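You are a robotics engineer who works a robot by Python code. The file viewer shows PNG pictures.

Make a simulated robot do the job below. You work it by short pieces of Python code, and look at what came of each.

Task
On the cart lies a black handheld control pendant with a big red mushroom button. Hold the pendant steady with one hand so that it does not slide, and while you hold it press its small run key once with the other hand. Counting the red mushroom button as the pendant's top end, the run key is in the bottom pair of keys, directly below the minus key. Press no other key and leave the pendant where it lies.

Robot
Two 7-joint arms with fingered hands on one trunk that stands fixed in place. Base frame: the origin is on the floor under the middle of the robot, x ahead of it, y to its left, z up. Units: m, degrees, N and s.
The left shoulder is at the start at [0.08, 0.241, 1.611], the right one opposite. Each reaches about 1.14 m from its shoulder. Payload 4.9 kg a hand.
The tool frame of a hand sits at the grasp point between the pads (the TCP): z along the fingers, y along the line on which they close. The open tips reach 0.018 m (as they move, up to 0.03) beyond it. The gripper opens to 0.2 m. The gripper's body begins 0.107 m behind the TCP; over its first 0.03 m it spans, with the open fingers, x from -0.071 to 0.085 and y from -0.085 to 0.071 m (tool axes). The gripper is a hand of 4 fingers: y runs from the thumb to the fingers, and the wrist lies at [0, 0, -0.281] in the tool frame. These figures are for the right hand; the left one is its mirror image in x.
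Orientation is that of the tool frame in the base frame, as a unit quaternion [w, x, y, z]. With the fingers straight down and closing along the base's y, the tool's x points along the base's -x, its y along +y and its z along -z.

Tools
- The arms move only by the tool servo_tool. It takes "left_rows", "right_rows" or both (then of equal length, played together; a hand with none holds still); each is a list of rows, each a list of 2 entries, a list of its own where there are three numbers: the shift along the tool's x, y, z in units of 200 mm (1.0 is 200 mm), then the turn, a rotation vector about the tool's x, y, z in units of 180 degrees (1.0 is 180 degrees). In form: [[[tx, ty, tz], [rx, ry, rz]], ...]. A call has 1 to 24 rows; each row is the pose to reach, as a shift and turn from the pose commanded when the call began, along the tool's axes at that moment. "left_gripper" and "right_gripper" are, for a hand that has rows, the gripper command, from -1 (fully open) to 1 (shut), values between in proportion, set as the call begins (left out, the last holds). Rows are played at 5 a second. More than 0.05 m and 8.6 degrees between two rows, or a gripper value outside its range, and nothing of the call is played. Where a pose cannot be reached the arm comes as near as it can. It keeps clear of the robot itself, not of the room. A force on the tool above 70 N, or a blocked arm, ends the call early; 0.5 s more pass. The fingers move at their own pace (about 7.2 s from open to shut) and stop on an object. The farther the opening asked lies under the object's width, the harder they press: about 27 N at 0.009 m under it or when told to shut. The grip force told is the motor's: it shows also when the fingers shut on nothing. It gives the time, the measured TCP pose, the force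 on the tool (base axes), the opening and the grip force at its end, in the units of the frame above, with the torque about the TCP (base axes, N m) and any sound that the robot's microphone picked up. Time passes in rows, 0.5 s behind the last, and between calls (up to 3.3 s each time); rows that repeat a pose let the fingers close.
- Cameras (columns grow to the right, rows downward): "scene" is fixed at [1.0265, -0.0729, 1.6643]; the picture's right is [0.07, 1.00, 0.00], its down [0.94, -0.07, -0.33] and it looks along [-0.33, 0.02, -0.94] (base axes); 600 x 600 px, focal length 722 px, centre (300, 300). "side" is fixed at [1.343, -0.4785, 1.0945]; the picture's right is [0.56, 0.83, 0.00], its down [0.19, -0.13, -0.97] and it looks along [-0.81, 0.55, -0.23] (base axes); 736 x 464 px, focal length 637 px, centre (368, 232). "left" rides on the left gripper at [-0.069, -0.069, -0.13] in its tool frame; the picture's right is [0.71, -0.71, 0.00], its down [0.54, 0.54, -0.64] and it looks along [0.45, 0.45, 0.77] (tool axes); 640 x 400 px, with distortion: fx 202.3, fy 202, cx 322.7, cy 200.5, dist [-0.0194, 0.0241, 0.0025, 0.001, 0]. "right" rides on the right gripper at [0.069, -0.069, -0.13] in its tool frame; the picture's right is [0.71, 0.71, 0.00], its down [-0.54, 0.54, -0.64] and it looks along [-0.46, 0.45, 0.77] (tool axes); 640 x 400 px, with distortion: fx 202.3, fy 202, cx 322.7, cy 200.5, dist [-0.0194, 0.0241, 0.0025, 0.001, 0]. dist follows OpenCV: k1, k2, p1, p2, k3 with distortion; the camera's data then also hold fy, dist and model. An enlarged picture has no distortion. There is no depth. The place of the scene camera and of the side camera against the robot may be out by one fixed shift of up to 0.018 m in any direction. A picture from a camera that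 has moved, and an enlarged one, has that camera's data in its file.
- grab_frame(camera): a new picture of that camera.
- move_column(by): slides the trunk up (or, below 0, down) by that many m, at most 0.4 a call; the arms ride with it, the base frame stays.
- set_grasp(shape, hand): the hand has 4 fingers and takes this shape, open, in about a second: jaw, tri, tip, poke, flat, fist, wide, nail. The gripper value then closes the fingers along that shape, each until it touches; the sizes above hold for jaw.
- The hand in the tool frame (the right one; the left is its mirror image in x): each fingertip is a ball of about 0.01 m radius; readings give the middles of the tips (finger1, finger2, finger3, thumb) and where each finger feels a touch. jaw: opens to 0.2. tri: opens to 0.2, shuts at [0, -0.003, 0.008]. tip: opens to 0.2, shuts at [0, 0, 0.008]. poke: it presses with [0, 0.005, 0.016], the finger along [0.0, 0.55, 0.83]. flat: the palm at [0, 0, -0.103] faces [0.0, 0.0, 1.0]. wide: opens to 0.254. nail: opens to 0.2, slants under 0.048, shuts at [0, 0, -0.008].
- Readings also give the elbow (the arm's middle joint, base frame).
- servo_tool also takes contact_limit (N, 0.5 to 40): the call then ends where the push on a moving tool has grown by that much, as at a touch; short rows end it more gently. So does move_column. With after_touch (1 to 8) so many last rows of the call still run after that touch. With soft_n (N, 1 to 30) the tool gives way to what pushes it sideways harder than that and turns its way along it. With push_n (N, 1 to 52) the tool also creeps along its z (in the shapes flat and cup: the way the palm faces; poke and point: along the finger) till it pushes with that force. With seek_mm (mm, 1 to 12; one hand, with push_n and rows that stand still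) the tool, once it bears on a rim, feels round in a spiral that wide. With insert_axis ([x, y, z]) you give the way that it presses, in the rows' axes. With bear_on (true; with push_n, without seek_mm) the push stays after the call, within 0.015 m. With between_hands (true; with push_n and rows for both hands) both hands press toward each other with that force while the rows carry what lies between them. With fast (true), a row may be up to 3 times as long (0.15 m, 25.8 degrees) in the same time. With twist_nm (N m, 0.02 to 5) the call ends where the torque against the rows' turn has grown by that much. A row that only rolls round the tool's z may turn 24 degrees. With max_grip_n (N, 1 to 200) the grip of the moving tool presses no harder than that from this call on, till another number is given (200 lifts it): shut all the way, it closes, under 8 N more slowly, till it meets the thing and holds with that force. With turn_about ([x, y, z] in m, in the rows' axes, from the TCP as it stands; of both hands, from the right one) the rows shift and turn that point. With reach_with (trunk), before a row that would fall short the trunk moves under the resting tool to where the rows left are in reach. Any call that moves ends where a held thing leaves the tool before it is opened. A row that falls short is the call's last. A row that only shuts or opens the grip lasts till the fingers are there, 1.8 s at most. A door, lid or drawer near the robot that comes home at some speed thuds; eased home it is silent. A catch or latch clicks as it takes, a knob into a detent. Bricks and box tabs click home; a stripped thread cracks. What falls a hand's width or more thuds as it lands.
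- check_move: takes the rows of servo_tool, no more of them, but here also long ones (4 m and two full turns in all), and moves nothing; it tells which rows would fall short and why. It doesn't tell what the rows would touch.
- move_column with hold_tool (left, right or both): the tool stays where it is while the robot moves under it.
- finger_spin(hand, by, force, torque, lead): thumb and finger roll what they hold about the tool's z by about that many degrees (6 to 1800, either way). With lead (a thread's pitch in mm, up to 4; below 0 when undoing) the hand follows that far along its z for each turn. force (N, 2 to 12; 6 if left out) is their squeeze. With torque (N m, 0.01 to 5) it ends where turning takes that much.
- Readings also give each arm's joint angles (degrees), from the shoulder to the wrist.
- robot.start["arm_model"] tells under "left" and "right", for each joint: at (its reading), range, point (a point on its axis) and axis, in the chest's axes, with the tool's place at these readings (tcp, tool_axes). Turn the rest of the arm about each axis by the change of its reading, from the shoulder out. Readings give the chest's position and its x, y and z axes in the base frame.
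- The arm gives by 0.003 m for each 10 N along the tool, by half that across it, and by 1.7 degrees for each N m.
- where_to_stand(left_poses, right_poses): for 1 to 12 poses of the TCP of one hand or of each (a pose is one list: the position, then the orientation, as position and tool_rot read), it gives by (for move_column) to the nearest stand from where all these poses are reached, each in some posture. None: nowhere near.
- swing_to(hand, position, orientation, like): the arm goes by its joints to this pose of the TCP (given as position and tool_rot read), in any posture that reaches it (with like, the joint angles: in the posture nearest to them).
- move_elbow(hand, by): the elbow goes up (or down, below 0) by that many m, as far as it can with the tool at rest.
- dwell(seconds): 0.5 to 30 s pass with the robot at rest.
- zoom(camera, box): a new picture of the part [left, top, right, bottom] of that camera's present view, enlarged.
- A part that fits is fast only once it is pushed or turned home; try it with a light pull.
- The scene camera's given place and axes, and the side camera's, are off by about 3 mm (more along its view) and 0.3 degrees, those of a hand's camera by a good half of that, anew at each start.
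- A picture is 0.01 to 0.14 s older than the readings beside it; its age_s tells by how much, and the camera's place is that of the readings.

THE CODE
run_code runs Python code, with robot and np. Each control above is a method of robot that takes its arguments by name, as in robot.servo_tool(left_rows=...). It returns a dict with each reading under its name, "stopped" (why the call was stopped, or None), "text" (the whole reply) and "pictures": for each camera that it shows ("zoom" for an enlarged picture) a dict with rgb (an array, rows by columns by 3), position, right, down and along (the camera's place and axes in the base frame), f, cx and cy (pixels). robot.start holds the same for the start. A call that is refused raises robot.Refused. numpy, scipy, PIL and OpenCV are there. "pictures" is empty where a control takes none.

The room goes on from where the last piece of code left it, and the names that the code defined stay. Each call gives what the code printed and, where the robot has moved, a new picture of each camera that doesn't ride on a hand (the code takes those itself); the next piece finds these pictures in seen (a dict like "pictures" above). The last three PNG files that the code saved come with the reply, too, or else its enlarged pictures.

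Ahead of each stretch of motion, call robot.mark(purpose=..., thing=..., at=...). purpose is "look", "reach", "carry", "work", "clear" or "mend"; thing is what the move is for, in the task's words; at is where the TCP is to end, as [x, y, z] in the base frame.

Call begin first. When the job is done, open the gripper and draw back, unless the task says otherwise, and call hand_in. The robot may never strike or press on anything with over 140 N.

Request:
begin()

```text
The code runs in /workdir/runs/start0.
time: 0.0
left_position: [0.6065, 0.2159, 1.0079]
left_tool_rot: [0.0, 0.001, 1.0, 0.0]
left_ft_force: [-0.3, -0.4, 0.5]
left_torque: [-0.02, 0.01, 0.01]
left_finger_gap: 0.1997
left_grasp_force: 0.1
left_shape: jaw
left_fingertips: [[-0.1103, 0.0005, 0.008], [-0.0004, 0.1095, 0.0074], [0.1101, 0.0001, 0.0085], [-0.0001, -0.1106, 0.0083]]
left_joint angles: [-4.1, 10.6, 1.5, 100.7, -0.3, -111.2, 92.6]
left_elbow: [0.2026, 0.2314, 1.1803]
right_position: [0.5463, -0.2156, 1.0241]
right_tool_rot: [-0.001, 0.0, 1.0, 0.0]
right_ft_force: [0.2, 1.1, -0.2]
right_torque: [0.02, 0.0, 0.04]
right_finger_gap: 0.1998
right_grasp_force: 0.0
right_shape: jaw
right_fingertips: [[0.1084, 0.0003, 0.0076], [-0.0003, 0.1094, 0.0085], [-0.1099, 0.0005, 0.0075], [0.0002, -0.1094, 0.0079]]
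right_joint angles: [3.6, 4.0, -7.0, 111.5, 0.5, -115.3, -86.4]
right_elbow: [0.152, -0.2377, 1.1682]
trunk travel left (down, up): [-0.629, 0.211]
chest position: [0.0051, 0.0006, 1.6106]
chest axes: [[1.0, 0.0, -0.0033], [0.0, 1.0, 0.0], [0.0033, 0.0, 1.0]]
at 0 s; pictures: scene, side
```

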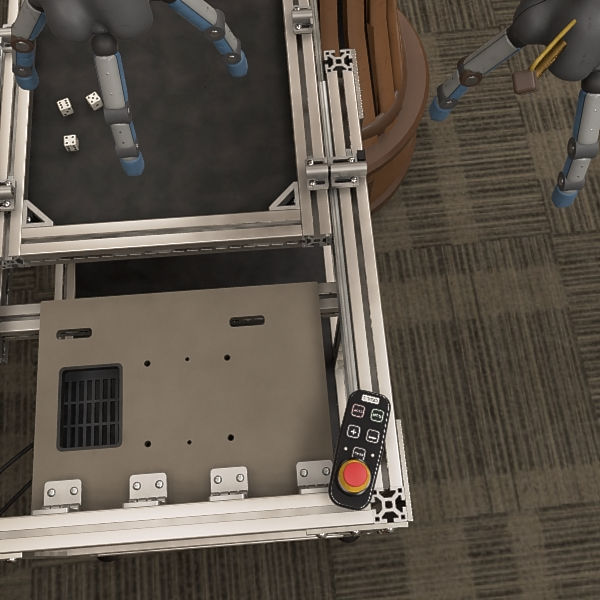

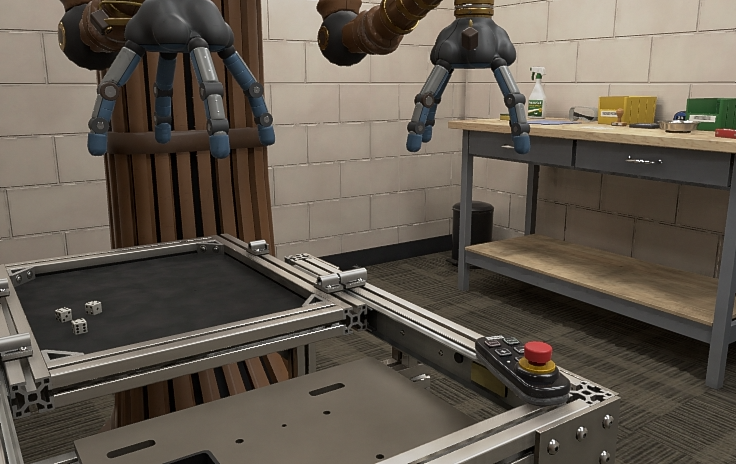

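```python
from PIL import Image
print(robot.start.keys())
print(robot.start['arm_model'])
z1=robot.zoom(camera='scene',box=[290,380,430,520])
z2=robot.zoom(camera='side',box=[460,310,630,430])
for n,z in (('z1',z1),('z2',z2)):
    p=z['pictures']['zoom']
    print({k:(v if k!='rgb' else v.shape) for k,v in p.items()})
    Image.fromarray(p['rgb']).save(n+'.png')
for k,p in robot.start['pictures'].items():
    print(k,{k:(v if k!='rgb' else v.shape) for k,v in p.items()})
```

```text
dict_keys(['stopped', 'text', 'time', 'left_position', 'left_tool_rot', 'left_ft_force', 'left_torque', 'left_finger_gap', 'left_grasp_force', 'left_shape', 'left_fingertips', 'left_joint angles', 'left_elbow', 'right_position', 'right_tool_rot', 'right_ft_force', 'right_torque', 'right_finger_gap', 'right_grasp_force', 'right_shape', 'right_fingertips', 'right_joint angles', 'right_elbow', 'trunk travel left (down, up)', 'chest position', 'chest axes', 'pictures', 'arm_model'])
{'left': {'at': [-4.15, 10.62, 1.51, 100.74, -0.3, -111.22, 92.55], 'range': [[-107.0, 107.0], [-66.0, 124.0], [-147.0, 147.0], [2.0, 147.0], [-164.0, 164.0], [-115.0, 115.0], [-172.0, 172.0]], 'point': [[0.0743, 0.241, 0.1107], [0.0747, 0.241, 0.0004], [0.0998, 0.2392, -0.1314], [0.199, 0.2332, -0.4311], [0.3369, 0.2268, -0.4211], [0.5977, 0.2152, -0.318], [0.5981, 0.2151, -0.388]], 'axis': [[-0.0033, 0.0, 1.0], [-0.0723, -0.9974, -0.0002], [-0.1871, 0.0134, 0.9823], [-0.0465, -0.9989, 0.0047], [-0.9292, 0.0415, -0.3673], [-0.0445, -0.999, -0.0002], [-0.0057, 0.0001, 1.0]], 'slides': [False, False, False, False, False, False, False], 'tcp': [0.5993, 0.2151, -0.5987], 'tool_axes': [[-1.0, 0.0, -0.0057], [0.0, 1.0, -0.0001], [0.0057, -0.0001, -1.0]]}, 'right': {'at': [3.57, 3.96, -6.98, 111.49, 0.52, -115.28, -86.38],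 'range': [[-107.0, 107.0], [-66.0, 124.0], [-147.0, 147.0], [2.0, 147.0], [-164.0, 164.0], [-115.0, 115.0], [-172.0, 172.0]], 'point': [[0.0743, -0.2409, 0.1107], [0.0747, -0.2409, 0.0004], [0.0844, -0.2415, -0.1334], [0.1482, -0.2404, -0.4427], [0.285, -0.2321, -0.4229], [0.5376, -0.216, -0.3016], [0.538, -0.216, -0.3716]], 'axis': [[0.0033, 0.0, -1.0], [-0.0622, -0.9981, -0.0002], [0.0722, -0.0043, -0.9974], [0.0592, -0.9982, 0.0086], [0.9, 0.0571, 0.4321], [0.0632, -0.998, 0.0004], [0.0057, 0.0, -1.0]], 'slides': [False, False, False, False, False, False, False], 'tcp': [0.5392, -0.216, -0.5823], 'tool_axes': [[-1.0, 0.0, -0.0057], [0.0, 1.0, 0.0], [0.0057, 0.0, -1.0]]}}
{'position': array([ 1.0265, -0.0729,  1.6643]), 'right': array([0.0736, 0.9973, 0.    ]), 'down': array([ 0.9398, -0.0694, -0.3347]), 'along': array([-0.3338,  0.0246, -0.9423]), 'f': 3095.3, 'cx': 42.9, 'cy': -342.9, 'age_s': 0.1, 'rgb': (600, 600, 3)}
{'position': array([ 1.343 , -0.4785,  1.0945]), 'right': array([0.5602, 0.8283, 0.    ]), 'down': array([ 0.19  , -0.1285, -0.9734]), 'along': array([-0.8063,  0.5453, -0.2293]), 'f': 2464.7, 'cx': -316.4, 'cy': -301.6, 'age_s': 0.056, 'rgb': (464, 736, 3)}
scene {'position': array([ 1.0265, -0.0729,  1.6643]), 'right': array([0.0736, 0.9973, 0.    ]), 'down': array([ 0.9398, -0.0694, -0.3347]), 'along': array([-0.3338,  0.0246, -0.9423]), 'f': 722.2, 'cx': 300.0, 'cy': 300.0, 'age_s': 0.1, 'rgb': (600, 600, 3)}
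right {'position': array([ 0.4754, -0.284 ,  1.1554]), 'right': array([-0.7063,  0.7079,  0.0022]), 'down': array([0.544 , 0.5408, 0.6417]), 'along': array([ 0.453 ,  0.4544, -0.767 ]), 'f': 202.3, 'cx': 322.7, 'cy': 200.5, 'fy': 202.0, 'dist': array([-0.0194,  0.0241,  0.0025,  0.001 ,  0.    ]), 'model': 'radial', 'age_s': 0.046, 'rgb': (400, 640, 3)}
left {'position': array([0.6757, 0.1457, 1.1359]), 'right': array([-7.067e-01, -7.075e-01, -1.000e-04]), 'down': array([-0.5418,  0.5411,  0.6432]), 'along': array([-0.4549,  0.4546, -0.7657]), 'f': 202.3, 'cx': 322.7, 'cy': 200.5, 'fy': 202.0, 'dist': array([-0.0194,  0.0241,  0.0025,  0.001 ,  0.    ]), 'model': 'radial', 'age_s': 0.039, 'rgb': (400, 640, 3)}
side {'position': array([ 1.343 , -0.4785,  1.0945]), 'right': array([0.5602, 0.8283, 0.    ]), 'down': array([ 0.19  , -0.1285, -0.9734]), 'along': array([-0.8063,  0.5453, -0.2293]), 'f': 637.4, 'cx': 368.0, 'cy': 232.0, 'age_s': 0.056, 'rgb': (464, 736, 3)}
at 0 s; pictures: z1.png, z2.png
```

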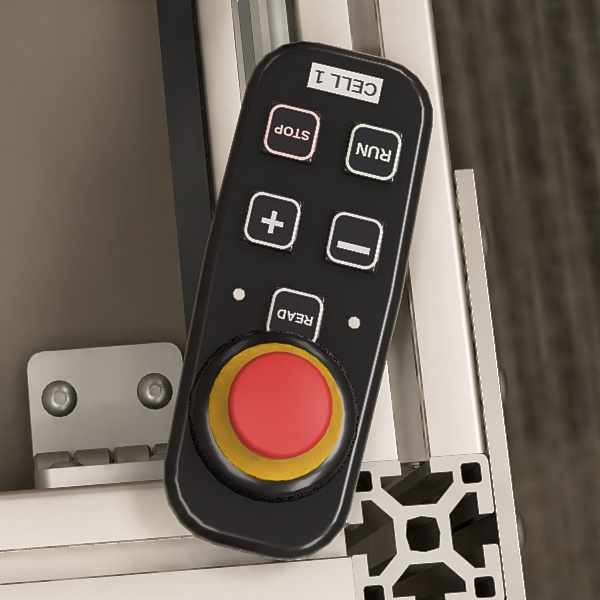

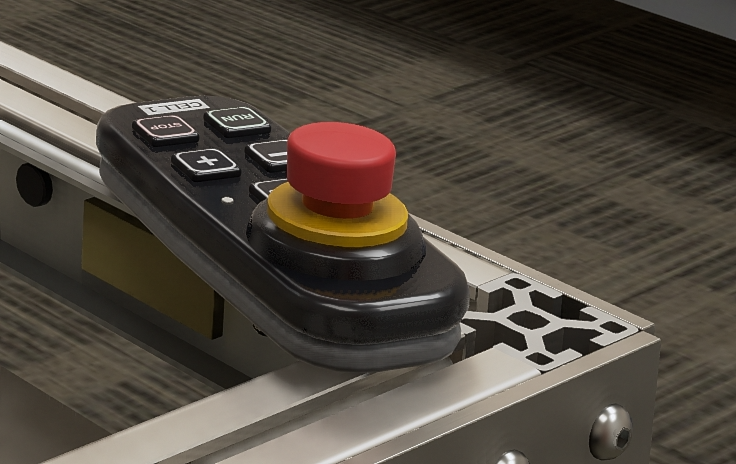

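```python
def ray(p,u,v):
    if 'dist' in p:
        import cv2
        K=np.array([[p['f'],0,p['cx']],[0,p['fy'],p['cy']],[0,0,1]])
        x,y=cv2.undistortPoints(np.array([[[u,v]]],float),K,p['dist'])[0,0]
    else:
        x=(u-p['cx'])/p['f'];y=(v-p['cy'])/p['f']
    d=p['along']+x*p['right']+y*p['down']
    return np.array(p['position']),d/np.linalg.norm(d)
def tri(*rs):
    A=np.zeros((3,3));b=np.zeros(3)
    for o,d in rs:
        M=np.eye(3)-np.outer(d,d);A+=M;b+=M@o
    X=np.linalg.solve(A,b)
    return X,[np.linalg.norm((np.eye(3)-np.outer(d,d))@(X-o)) for o,d in rs]
def onz(p,u,v,z):
    o,d=ray(p,u,v);return o+d*(z-o[2])/d[2]
def proj(p,X):
    d=np.array(X)-p['position'];z=d@p['along'];x=d@p['right']/z;y=d@p['down']/z
    if 'dist' in p:
        k1,k2,p1,p2,k3=p['dist'];r=x*x+y*y;s=1+k1*r+k2*r*r
        x,y=x*s+2*p1*x*y+p2*(r+2*x*x),y*s+p1*(r+2*y*y)+2*p2*x*y
        return np.array([p['cx']+p['f']*x,p['cy']+p['fy']*y])
    return np.array([p['cx']+p['f']*x,p['cy']+p['f']*y])
np.set_printoptions(precision=4,suppress=True)
A=z1['pictures']['zoom'];B=z2['pictures']['zoom']
pts={'run':((373.5,152),(236,117)),'stop':((292,132),(165,126)),'plus':((272.5,221),(205,160)),'dot':((238.5,294.5),(227.5,200)),'red':((281,403),(342,141)),'cell':((345.5,82),(173,107)),'post':((423,533),(528,319))}
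for k,(a,b) in pts.items():
    print(k,*tri(ray(A,*a),ray(B,*b)))
for k in ('left','right'):
    Image.fromarray(robot.start['pictures'][k]['rgb']).save(k+'.png')
z3=robot.zoom(camera='side',box=[468,325,591,410]);Image.fromarray(z3['pictures']['zoom']['rgb']).save('z3.png')
```

```text
run [0.8766 0.0304 0.811 ] [np.float64(0.00076320589134217), np.float64(0.0007632058913422038)]
stop [0.8694 0.0086 0.811 ] [np.float64(0.0009217605923366539), np.float64(0.000921760592337023)]
plus [0.8934 0.0006 0.8111] [np.float64(0.0006783917407882211), np.float64(0.0006783917407880016)]
dot [ 0.9124 -0.0104  0.8092] [np.float64(0.0007967609183209396), np.float64(0.0007967609183208952)]
red [ 0.9448 -0.004   0.8364] [np.float64(0.0007071651110053128), np.float64(0.0007071651110053182)]
cell [0.8561 0.0253 0.8083] [np.float64(0.0009874429314966496), np.float64(0.0009874429314965661)]
post [0.9772 0.035  0.7885] [np.float64(0.0005027721639543665), np.float64(0.0005027721639543365)]
at 0 s; pictures: left.png, right.png, z3.png
```

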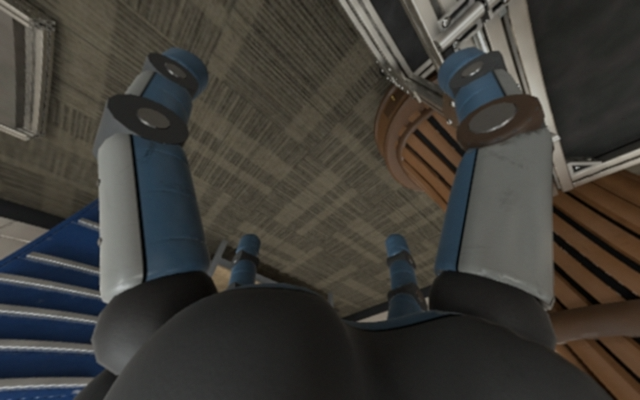

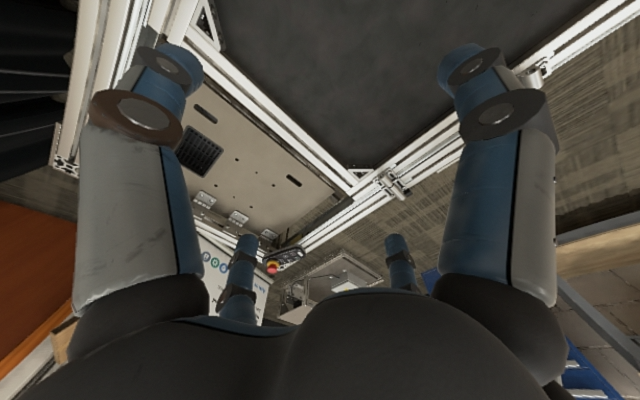

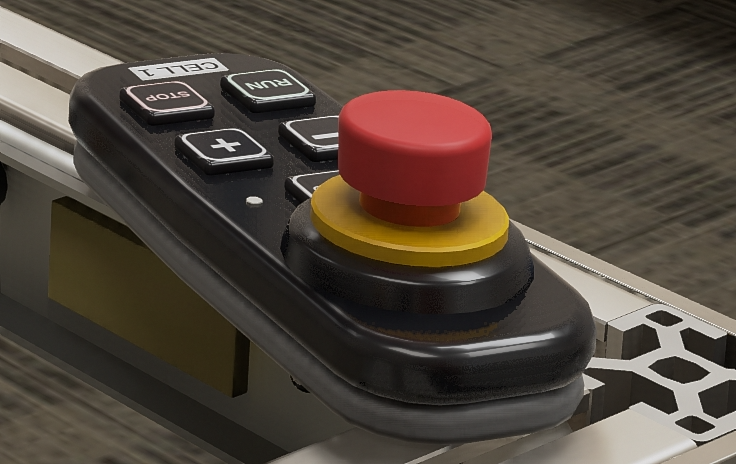

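```python
from scipy.spatial.transform import Rotation as R
from PIL import ImageDraw
def rot(q): return R.from_quat([q[1],q[2],q[3],q[0]])
def quat(r):
    q=r.as_quat();return [q[3],q[0],q[1],q[2]]
S=robot.start
def tips(s,h): return np.array(s[h+'_position'])+rot(s[h+'_tool_rot']).apply(np.array(s[h+'_fingertips']))
tiles=[];ZZ={}
for cam in ('scene','side'):
    p=S['pictures'][cam];H,W=p['rgb'].shape[:2]
    for h in ('left','right'):
        for i,t in enumerate(tips(S,h)):
            u,v=proj(p,t)
            print(cam,h,i,t,u,v)
            if 15<u<W-15 and 15<v<H-15:
                r=30
                box=[int(max(0,u-r)),int(max(0,v-r)),int(min(W,u+r)),int(min(H,v+r))]
                z=robot.zoom(camera=cam,box=box)['pictures']['zoom'];ZZ[cam,h,i]=z
                im=Image.fromarray(z['rgb']);d=ImageDraw.Draw(im)
                uu,vv=proj(z,t);rr=z['f']*0.01/((t-z['position'])@z['along'])
                d.ellipse([uu-rr,vv-rr,uu+rr,vv+rr],outline='red');d.text((5,5),f'{cam} {h} {i} {uu:.0f} {vv:.0f}',fill='yellow')
                tiles.append((cam,im));print(im.size)
for cam in ('scene','side'):
    ts=[t for c,t in tiles if c==cam];w,h=ts[0].size
    n=3 if cam=='scene' else 3
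    M=Image.new('RGB',(w*n,h*((len(ts)+n-1)//n)))
    for i,t in enumerate(ts):M.paste(t,(i%n*w,i//n*h))
    M.save(cam+'_tips.png')
```

```text
scene left 0 [0.7168 0.2162 0.9999] 560.3311751067681 212.98655582783425
(600, 600)
scene left 1 [0.6071 0.3254 1.0005] 641.2715147626582 114.0650426896868
scene left 2 [0.4964 0.2162 0.9994] 522.1355918310082 36.536549042430806
(600, 600)
scene left 3 [0.6064 0.1053 0.9996] 437.5123566699129 126.96256135704161
(600, 600)
scene right 0 [ 0.4379 -0.2153  1.0167] 133.3518973356343 6.377832578596667
scene right 1 [ 0.5466 -0.1062  1.0156] 235.77636251494494 82.96459377652349
(600, 600)
scene right 2 [ 0.6562 -0.2151  1.0164] 132.88357930995664 180.10762598145982
(600, 600)
scene right 3 [ 0.5461 -0.325   1.0162] 29.218983287189246 95.0289655940434
(600, 600)
side left 0 [0.7168 0.2162 0.9999] 526.12147410205 150.2236444016968
(736, 464)
side left 1 [0.6071 0.3254 1.0005] 521.48815945411 140.2451416738263
(736, 464)
side left 2 [0.4964 0.2162 0.9994] 427.530836375461 139.29233147095994
(736, 464)
side left 3 [0.6064 0.1053 0.9996] 416.38711623327606 148.3362384842562
(736, 464)
side right 0 [ 0.4379 -0.2153  1.0167] 161.2654433150329 138.96064443877208
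(736, 464)
side right 1 [ 0.5466 -0.1062  1.0156] 266.27043016753385 141.65511116612376
(736, 464)
side right 2 [ 0.6562 -0.2151  1.0164] 219.56673139706535 153.31898855768316
(736, 464)
side right 3 [ 0.5461 -0.325   1.0162] 94.53679334717123 150.7014780645602
(736, 464)
at 0 s; pictures: scene_tips.png
```

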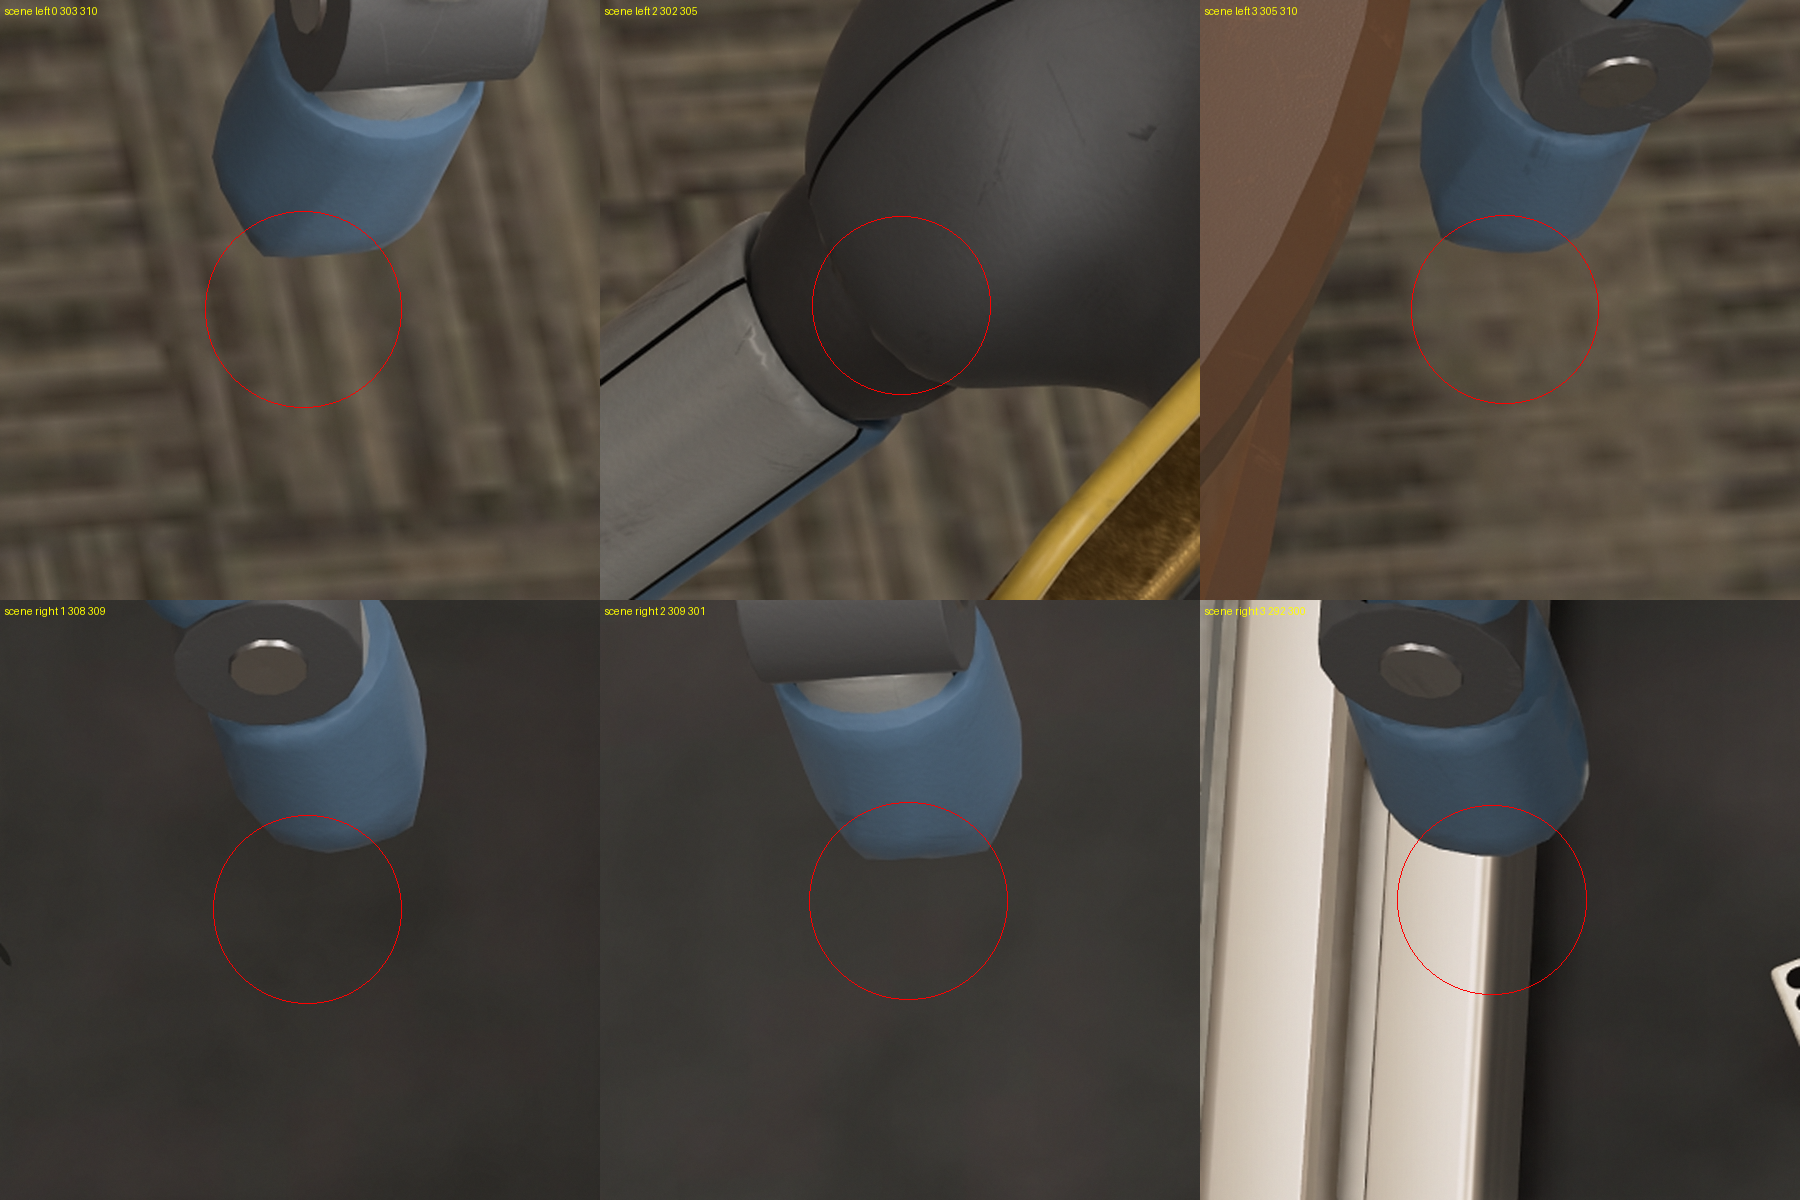

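View /workdir/runs/start0/side_tips.png

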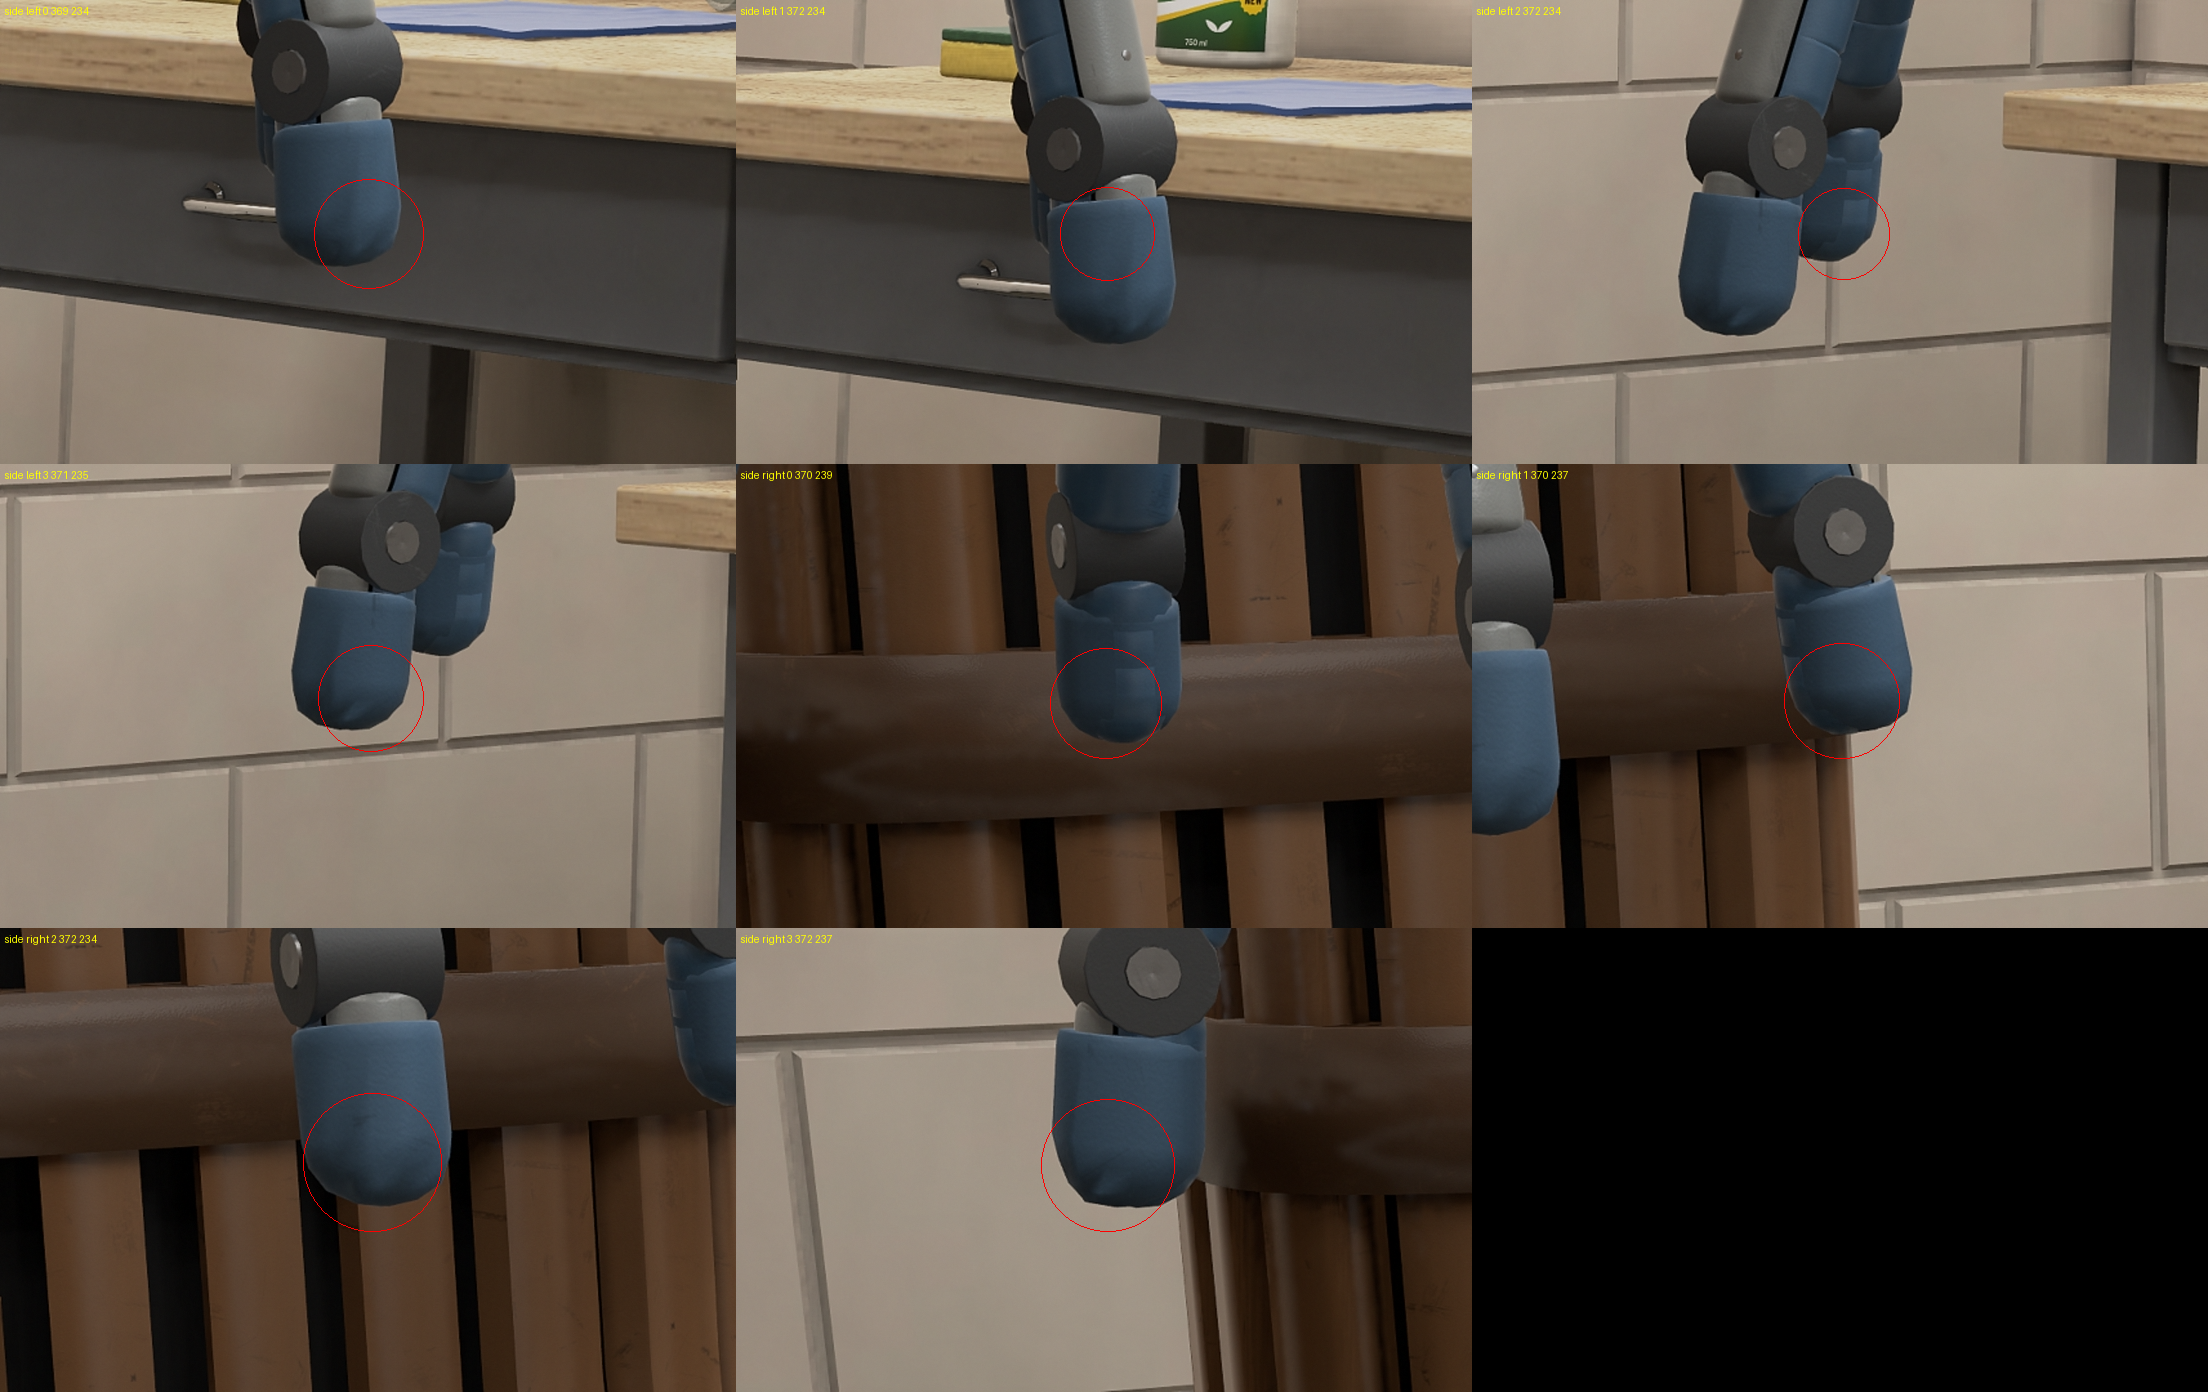

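```python
obs={('left',0):((330,165),(338,208)),('left',3):((320,165),(350,208)),('right',1):((322,162),(378,211)),('right',2):((315,165),(378,207)),('right',3):((282,162),(394,210))}
ds=[]
for (h,i),(a,b) in obs.items():
    X,e=tri(ray(ZZ['scene',h,i],*a),ray(ZZ['side',h,i],*b));ds.append(tips(S,h)[i]-X);print(h,i,ds[-1],e)
off=np.mean(ds,0);print(off)
z=robot.zoom(camera='right',box=[235,228,341,294]);C=z['pictures']['zoom']
im=Image.fromarray(C['rgb']);d=ImageDraw.Draw(im)
P={}
for k,(a,b) in pts.items():
    P[k]=tri(ray(A,*a),ray(B,*b))[0]
    u,v=proj(C,P[k]+off);d.ellipse([u-2,v-2,u+2,v+2],outline='cyan');print(k,P[k]+off,u,v)
im.resize((1280,800)).save('rz.png')
z=robot.zoom(camera='side',box=[340,250,680,464]);Image.fromarray(z['pictures']['zoom']['rgb']).save('z4.png')
z=robot.zoom(camera='scene',box=[230,320,470,560]);D=z['pictures']['zoom'];Image.fromarray(D['rgb']).save('z5.png')
```

```text
left 0 [ 0.0137 -0.005  -0.0035] [np.float64(0.0009450201029582315), np.float64(0.0009450201029582522)]
left 3 [ 0.014  -0.004  -0.0041] [np.float64(0.0014861509822382728), np.float64(0.0014861509822384417)]
right 1 [ 0.0133 -0.005  -0.0044] [np.float64(0.002887002714454087), np.float64(0.0028870027144540455)]
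right 2 [ 0.0121 -0.0035 -0.0037] [np.float64(0.0022973619776840413), np.float64(0.0022973619776841103)]
right 3 [ 0.0123 -0.0031 -0.0045] [np.float64(0.003213887215503316), np.float64(0.003213887215503384)]
[ 0.0131 -0.0041 -0.004 ]
run [0.8896 0.0263 0.807 ] 379.2632654536915 179.95545099826126
stop [0.8825 0.0045 0.8069] 354.19146692839286 154.98662787392857
plus [ 0.9065 -0.0035  0.8071] 309.8566612466391 169.22897766391077
dot [ 0.9255 -0.0145  0.8052] 268.4444613954654 172.81652606195325
red [ 0.9579 -0.0081  0.8323] 229.52120420356272 253.64836741375632
cell [0.8692 0.0211 0.8043] 399.12244525673793 153.15730296061372
post [0.9903 0.0309 0.7845] 269.2686630695383 224.62349550872034
at 0 s; pictures: rz.png, z4.png, z5.png
```

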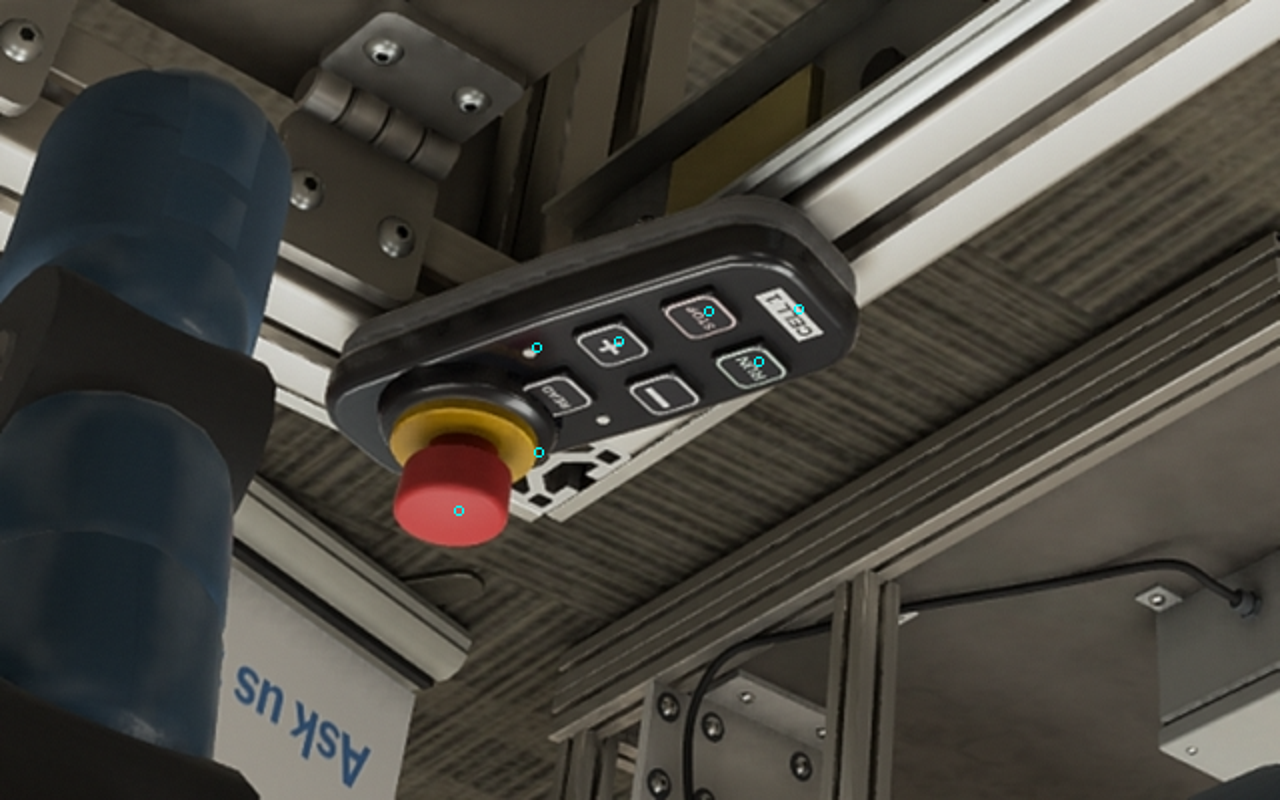

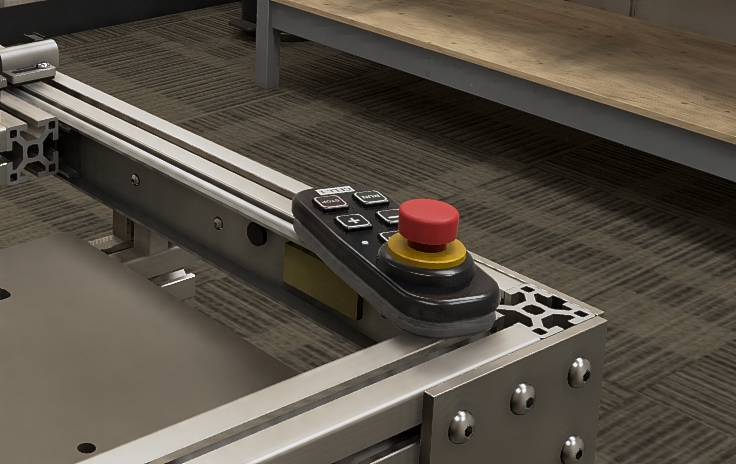

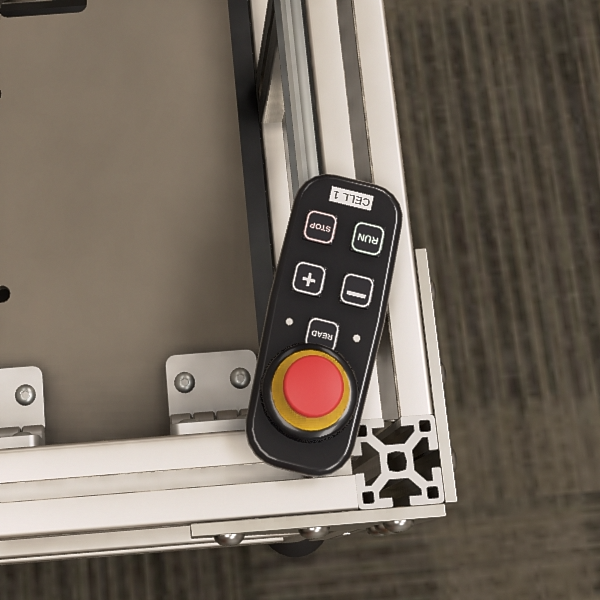

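```python
import cv2
def ortho(p,z,x0,x1,y0,y1,res=0.0002,o=off):
    xs=np.arange(x0,x1,res);ys=np.arange(y0,y1,res)
    X,Y=np.meshgrid(xs,ys,indexing='ij')
    Q=np.stack([X,Y,np.full_like(X,z)],-1)-o-p['position']
    zz=Q@p['along'];u=p['cx']+p['f']*(Q@p['right'])/zz;v=p['cy']+p['f']*(Q@p['down'])/zz
    im=Image.fromarray(cv2.remap(p['rgb'],u.astype('f4'),v.astype('f4'),cv2.INTER_CUBIC));d=ImageDraw.Draw(im,'RGBA')
    for x in np.arange(np.ceil(x0*100)/100,x1,0.01):
        r=(x-x0)/res;d.line([0,r,im.size[0],r],fill=(0,255,255,70));d.text((2,r),f'{x:.2f}',fill='yellow')
    for y in np.arange(np.ceil(y0*100)/100,y1,0.01):
        c=(y-y0)/res;d.line([c,0,c,im.size[1]],fill=(0,255,255,70));d.text((c,2),f'{y:.2f}',fill='yellow')
    return im
ortho(D,0.803,0.83,1.03,-0.07,0.08).save('o1.png')
ortho(D,0.7845,0.83,1.03,-0.07,0.08).save('o2.png')
```

```text
at 0 s; pictures: o1.png, o2.png
```

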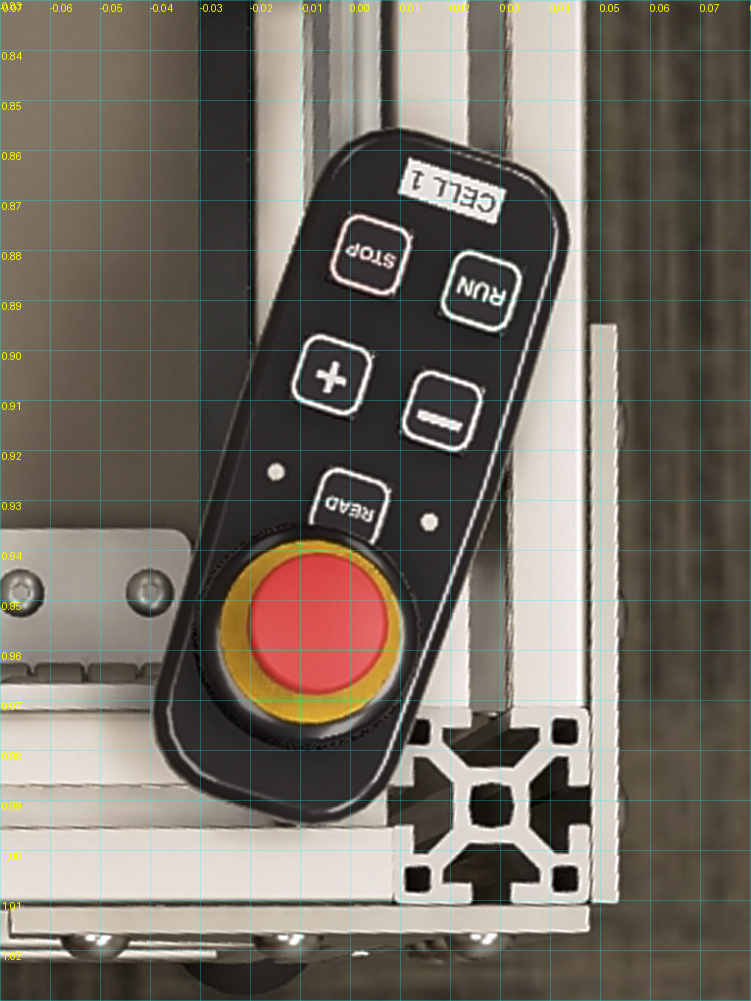

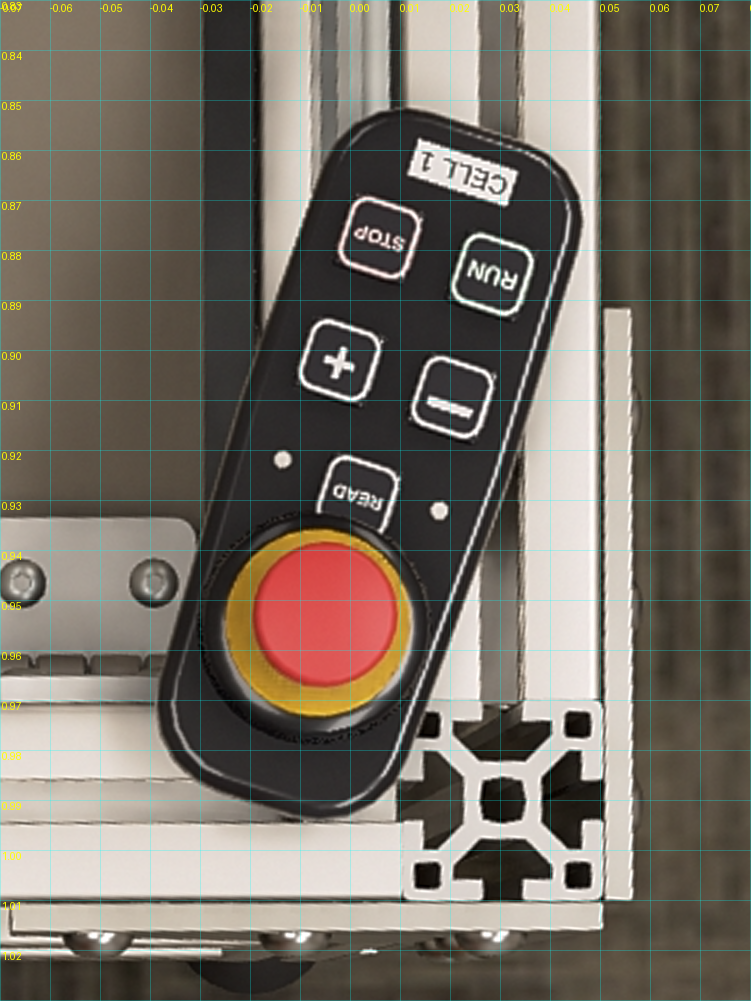

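```python
sc=S['pictures']['scene'];sd=S['pictures']['side']
for n,a,b in (('slot',(247,321),(327,389)),('hole',(227,357),(326.5,412)),('slot2',(74,333),(131,448)),('tray corner',(318,240),(357,318))):
    X,e=tri(ray(sc,*a),ray(sd,*b));print(n,X+off,e)
z=robot.zoom(camera='side',box=[320,0,600,176]);E=z['pictures']['zoom']
im=Image.fromarray(E['rgb']).resize((1472,928));d=ImageDraw.Draw(im)
Rl=rot(S['left_tool_rot']);pl=np.array(S['left_position'])
for zz in np.arange(-0.2,0.011,0.02):
    for r in (0,0.05,0.07,0.09,0.11):
        for dv in ([-1,0,0],[0,-1,0]):
            u,v=2*proj(E,pl+Rl.apply(np.array(dv)*r+[0,0,zz])-off);d.ellipse([u-2,v-2,u+2,v+2],fill='red')
            if r==0:d.text((u+4,v),f'{zz:.2f}',fill='yellow')
im.save('hand.png')
ang=np.radians(-18);U=np.array([np.cos(ang),np.sin(ang),0]);V=np.array([-np.sin(ang),np.cos(ang),0]);Z=np.array([0,0,1.])
Cn=np.array([0.925,0.0025,0.798])
def Rright(lean,sy=1):
    l=np.radians(lean);z=V*np.sin(l)-Z*np.cos(l);y=sy*U;x=np.cross(y,z);return R.from_matrix(np.c_[x,y,z])
def Rleft(az,lean):
    a=np.radians(az);l=np.radians(lean);n=np.array([np.cos(a),np.sin(a),0])
    z=-n*np.sin(l)-Z*np.cos(l);y=n*np.cos(l)-Z*np.sin(l);x=np.cross(y,z);return R.from_matrix(np.c_[x,y,z])
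RUN=P['run']+off
for sy in (1,-1):
  for lean in (25,35,45):
    r=Rright(lean,sy);p=Cn-r.apply([0,0,0.008])
    w=robot.where_to_stand(right_poses=[list(p)+quat(r),list(p+[0,0,0.08])+quat(r)]);print(sy,lean,w['text'])
for az in (100,120,140):
    r=Rleft(az,38);p=RUN-r.apply([0,0.005,0.016])
    w=robot.where_to_stand(left_poses=[list(p)+quat(r)]);print(az,w['text'])
```

```text
slot [ 0.7346 -0.1252  0.7252] [np.float64(0.001982603360002079), np.float64(0.001982603360002038)]
hole [ 0.7831 -0.1543  0.7256] [np.float64(0.0019049885164762416), np.float64(0.0019049885164760718)]
slot2 [ 0.7347 -0.3582  0.7264] [np.float64(0.0024572837732084085), np.float64(0.0024572837732084393)]
tray corner [ 0.6403 -0.0208  0.7653] [np.float64(0.002902970251124295), np.float64(0.0029029702511243183)]
1 25 by: -0.5
1 35 by: -0.5
1 45 by: -0.5
-1 25 by: -0.5
-1 35 by: -0.5
-1 45 by: -0.5
100 by: -0.5
120 by: -0.5
140 by: -0.5
at 0 s; pictures: scene, side, hand.png
```

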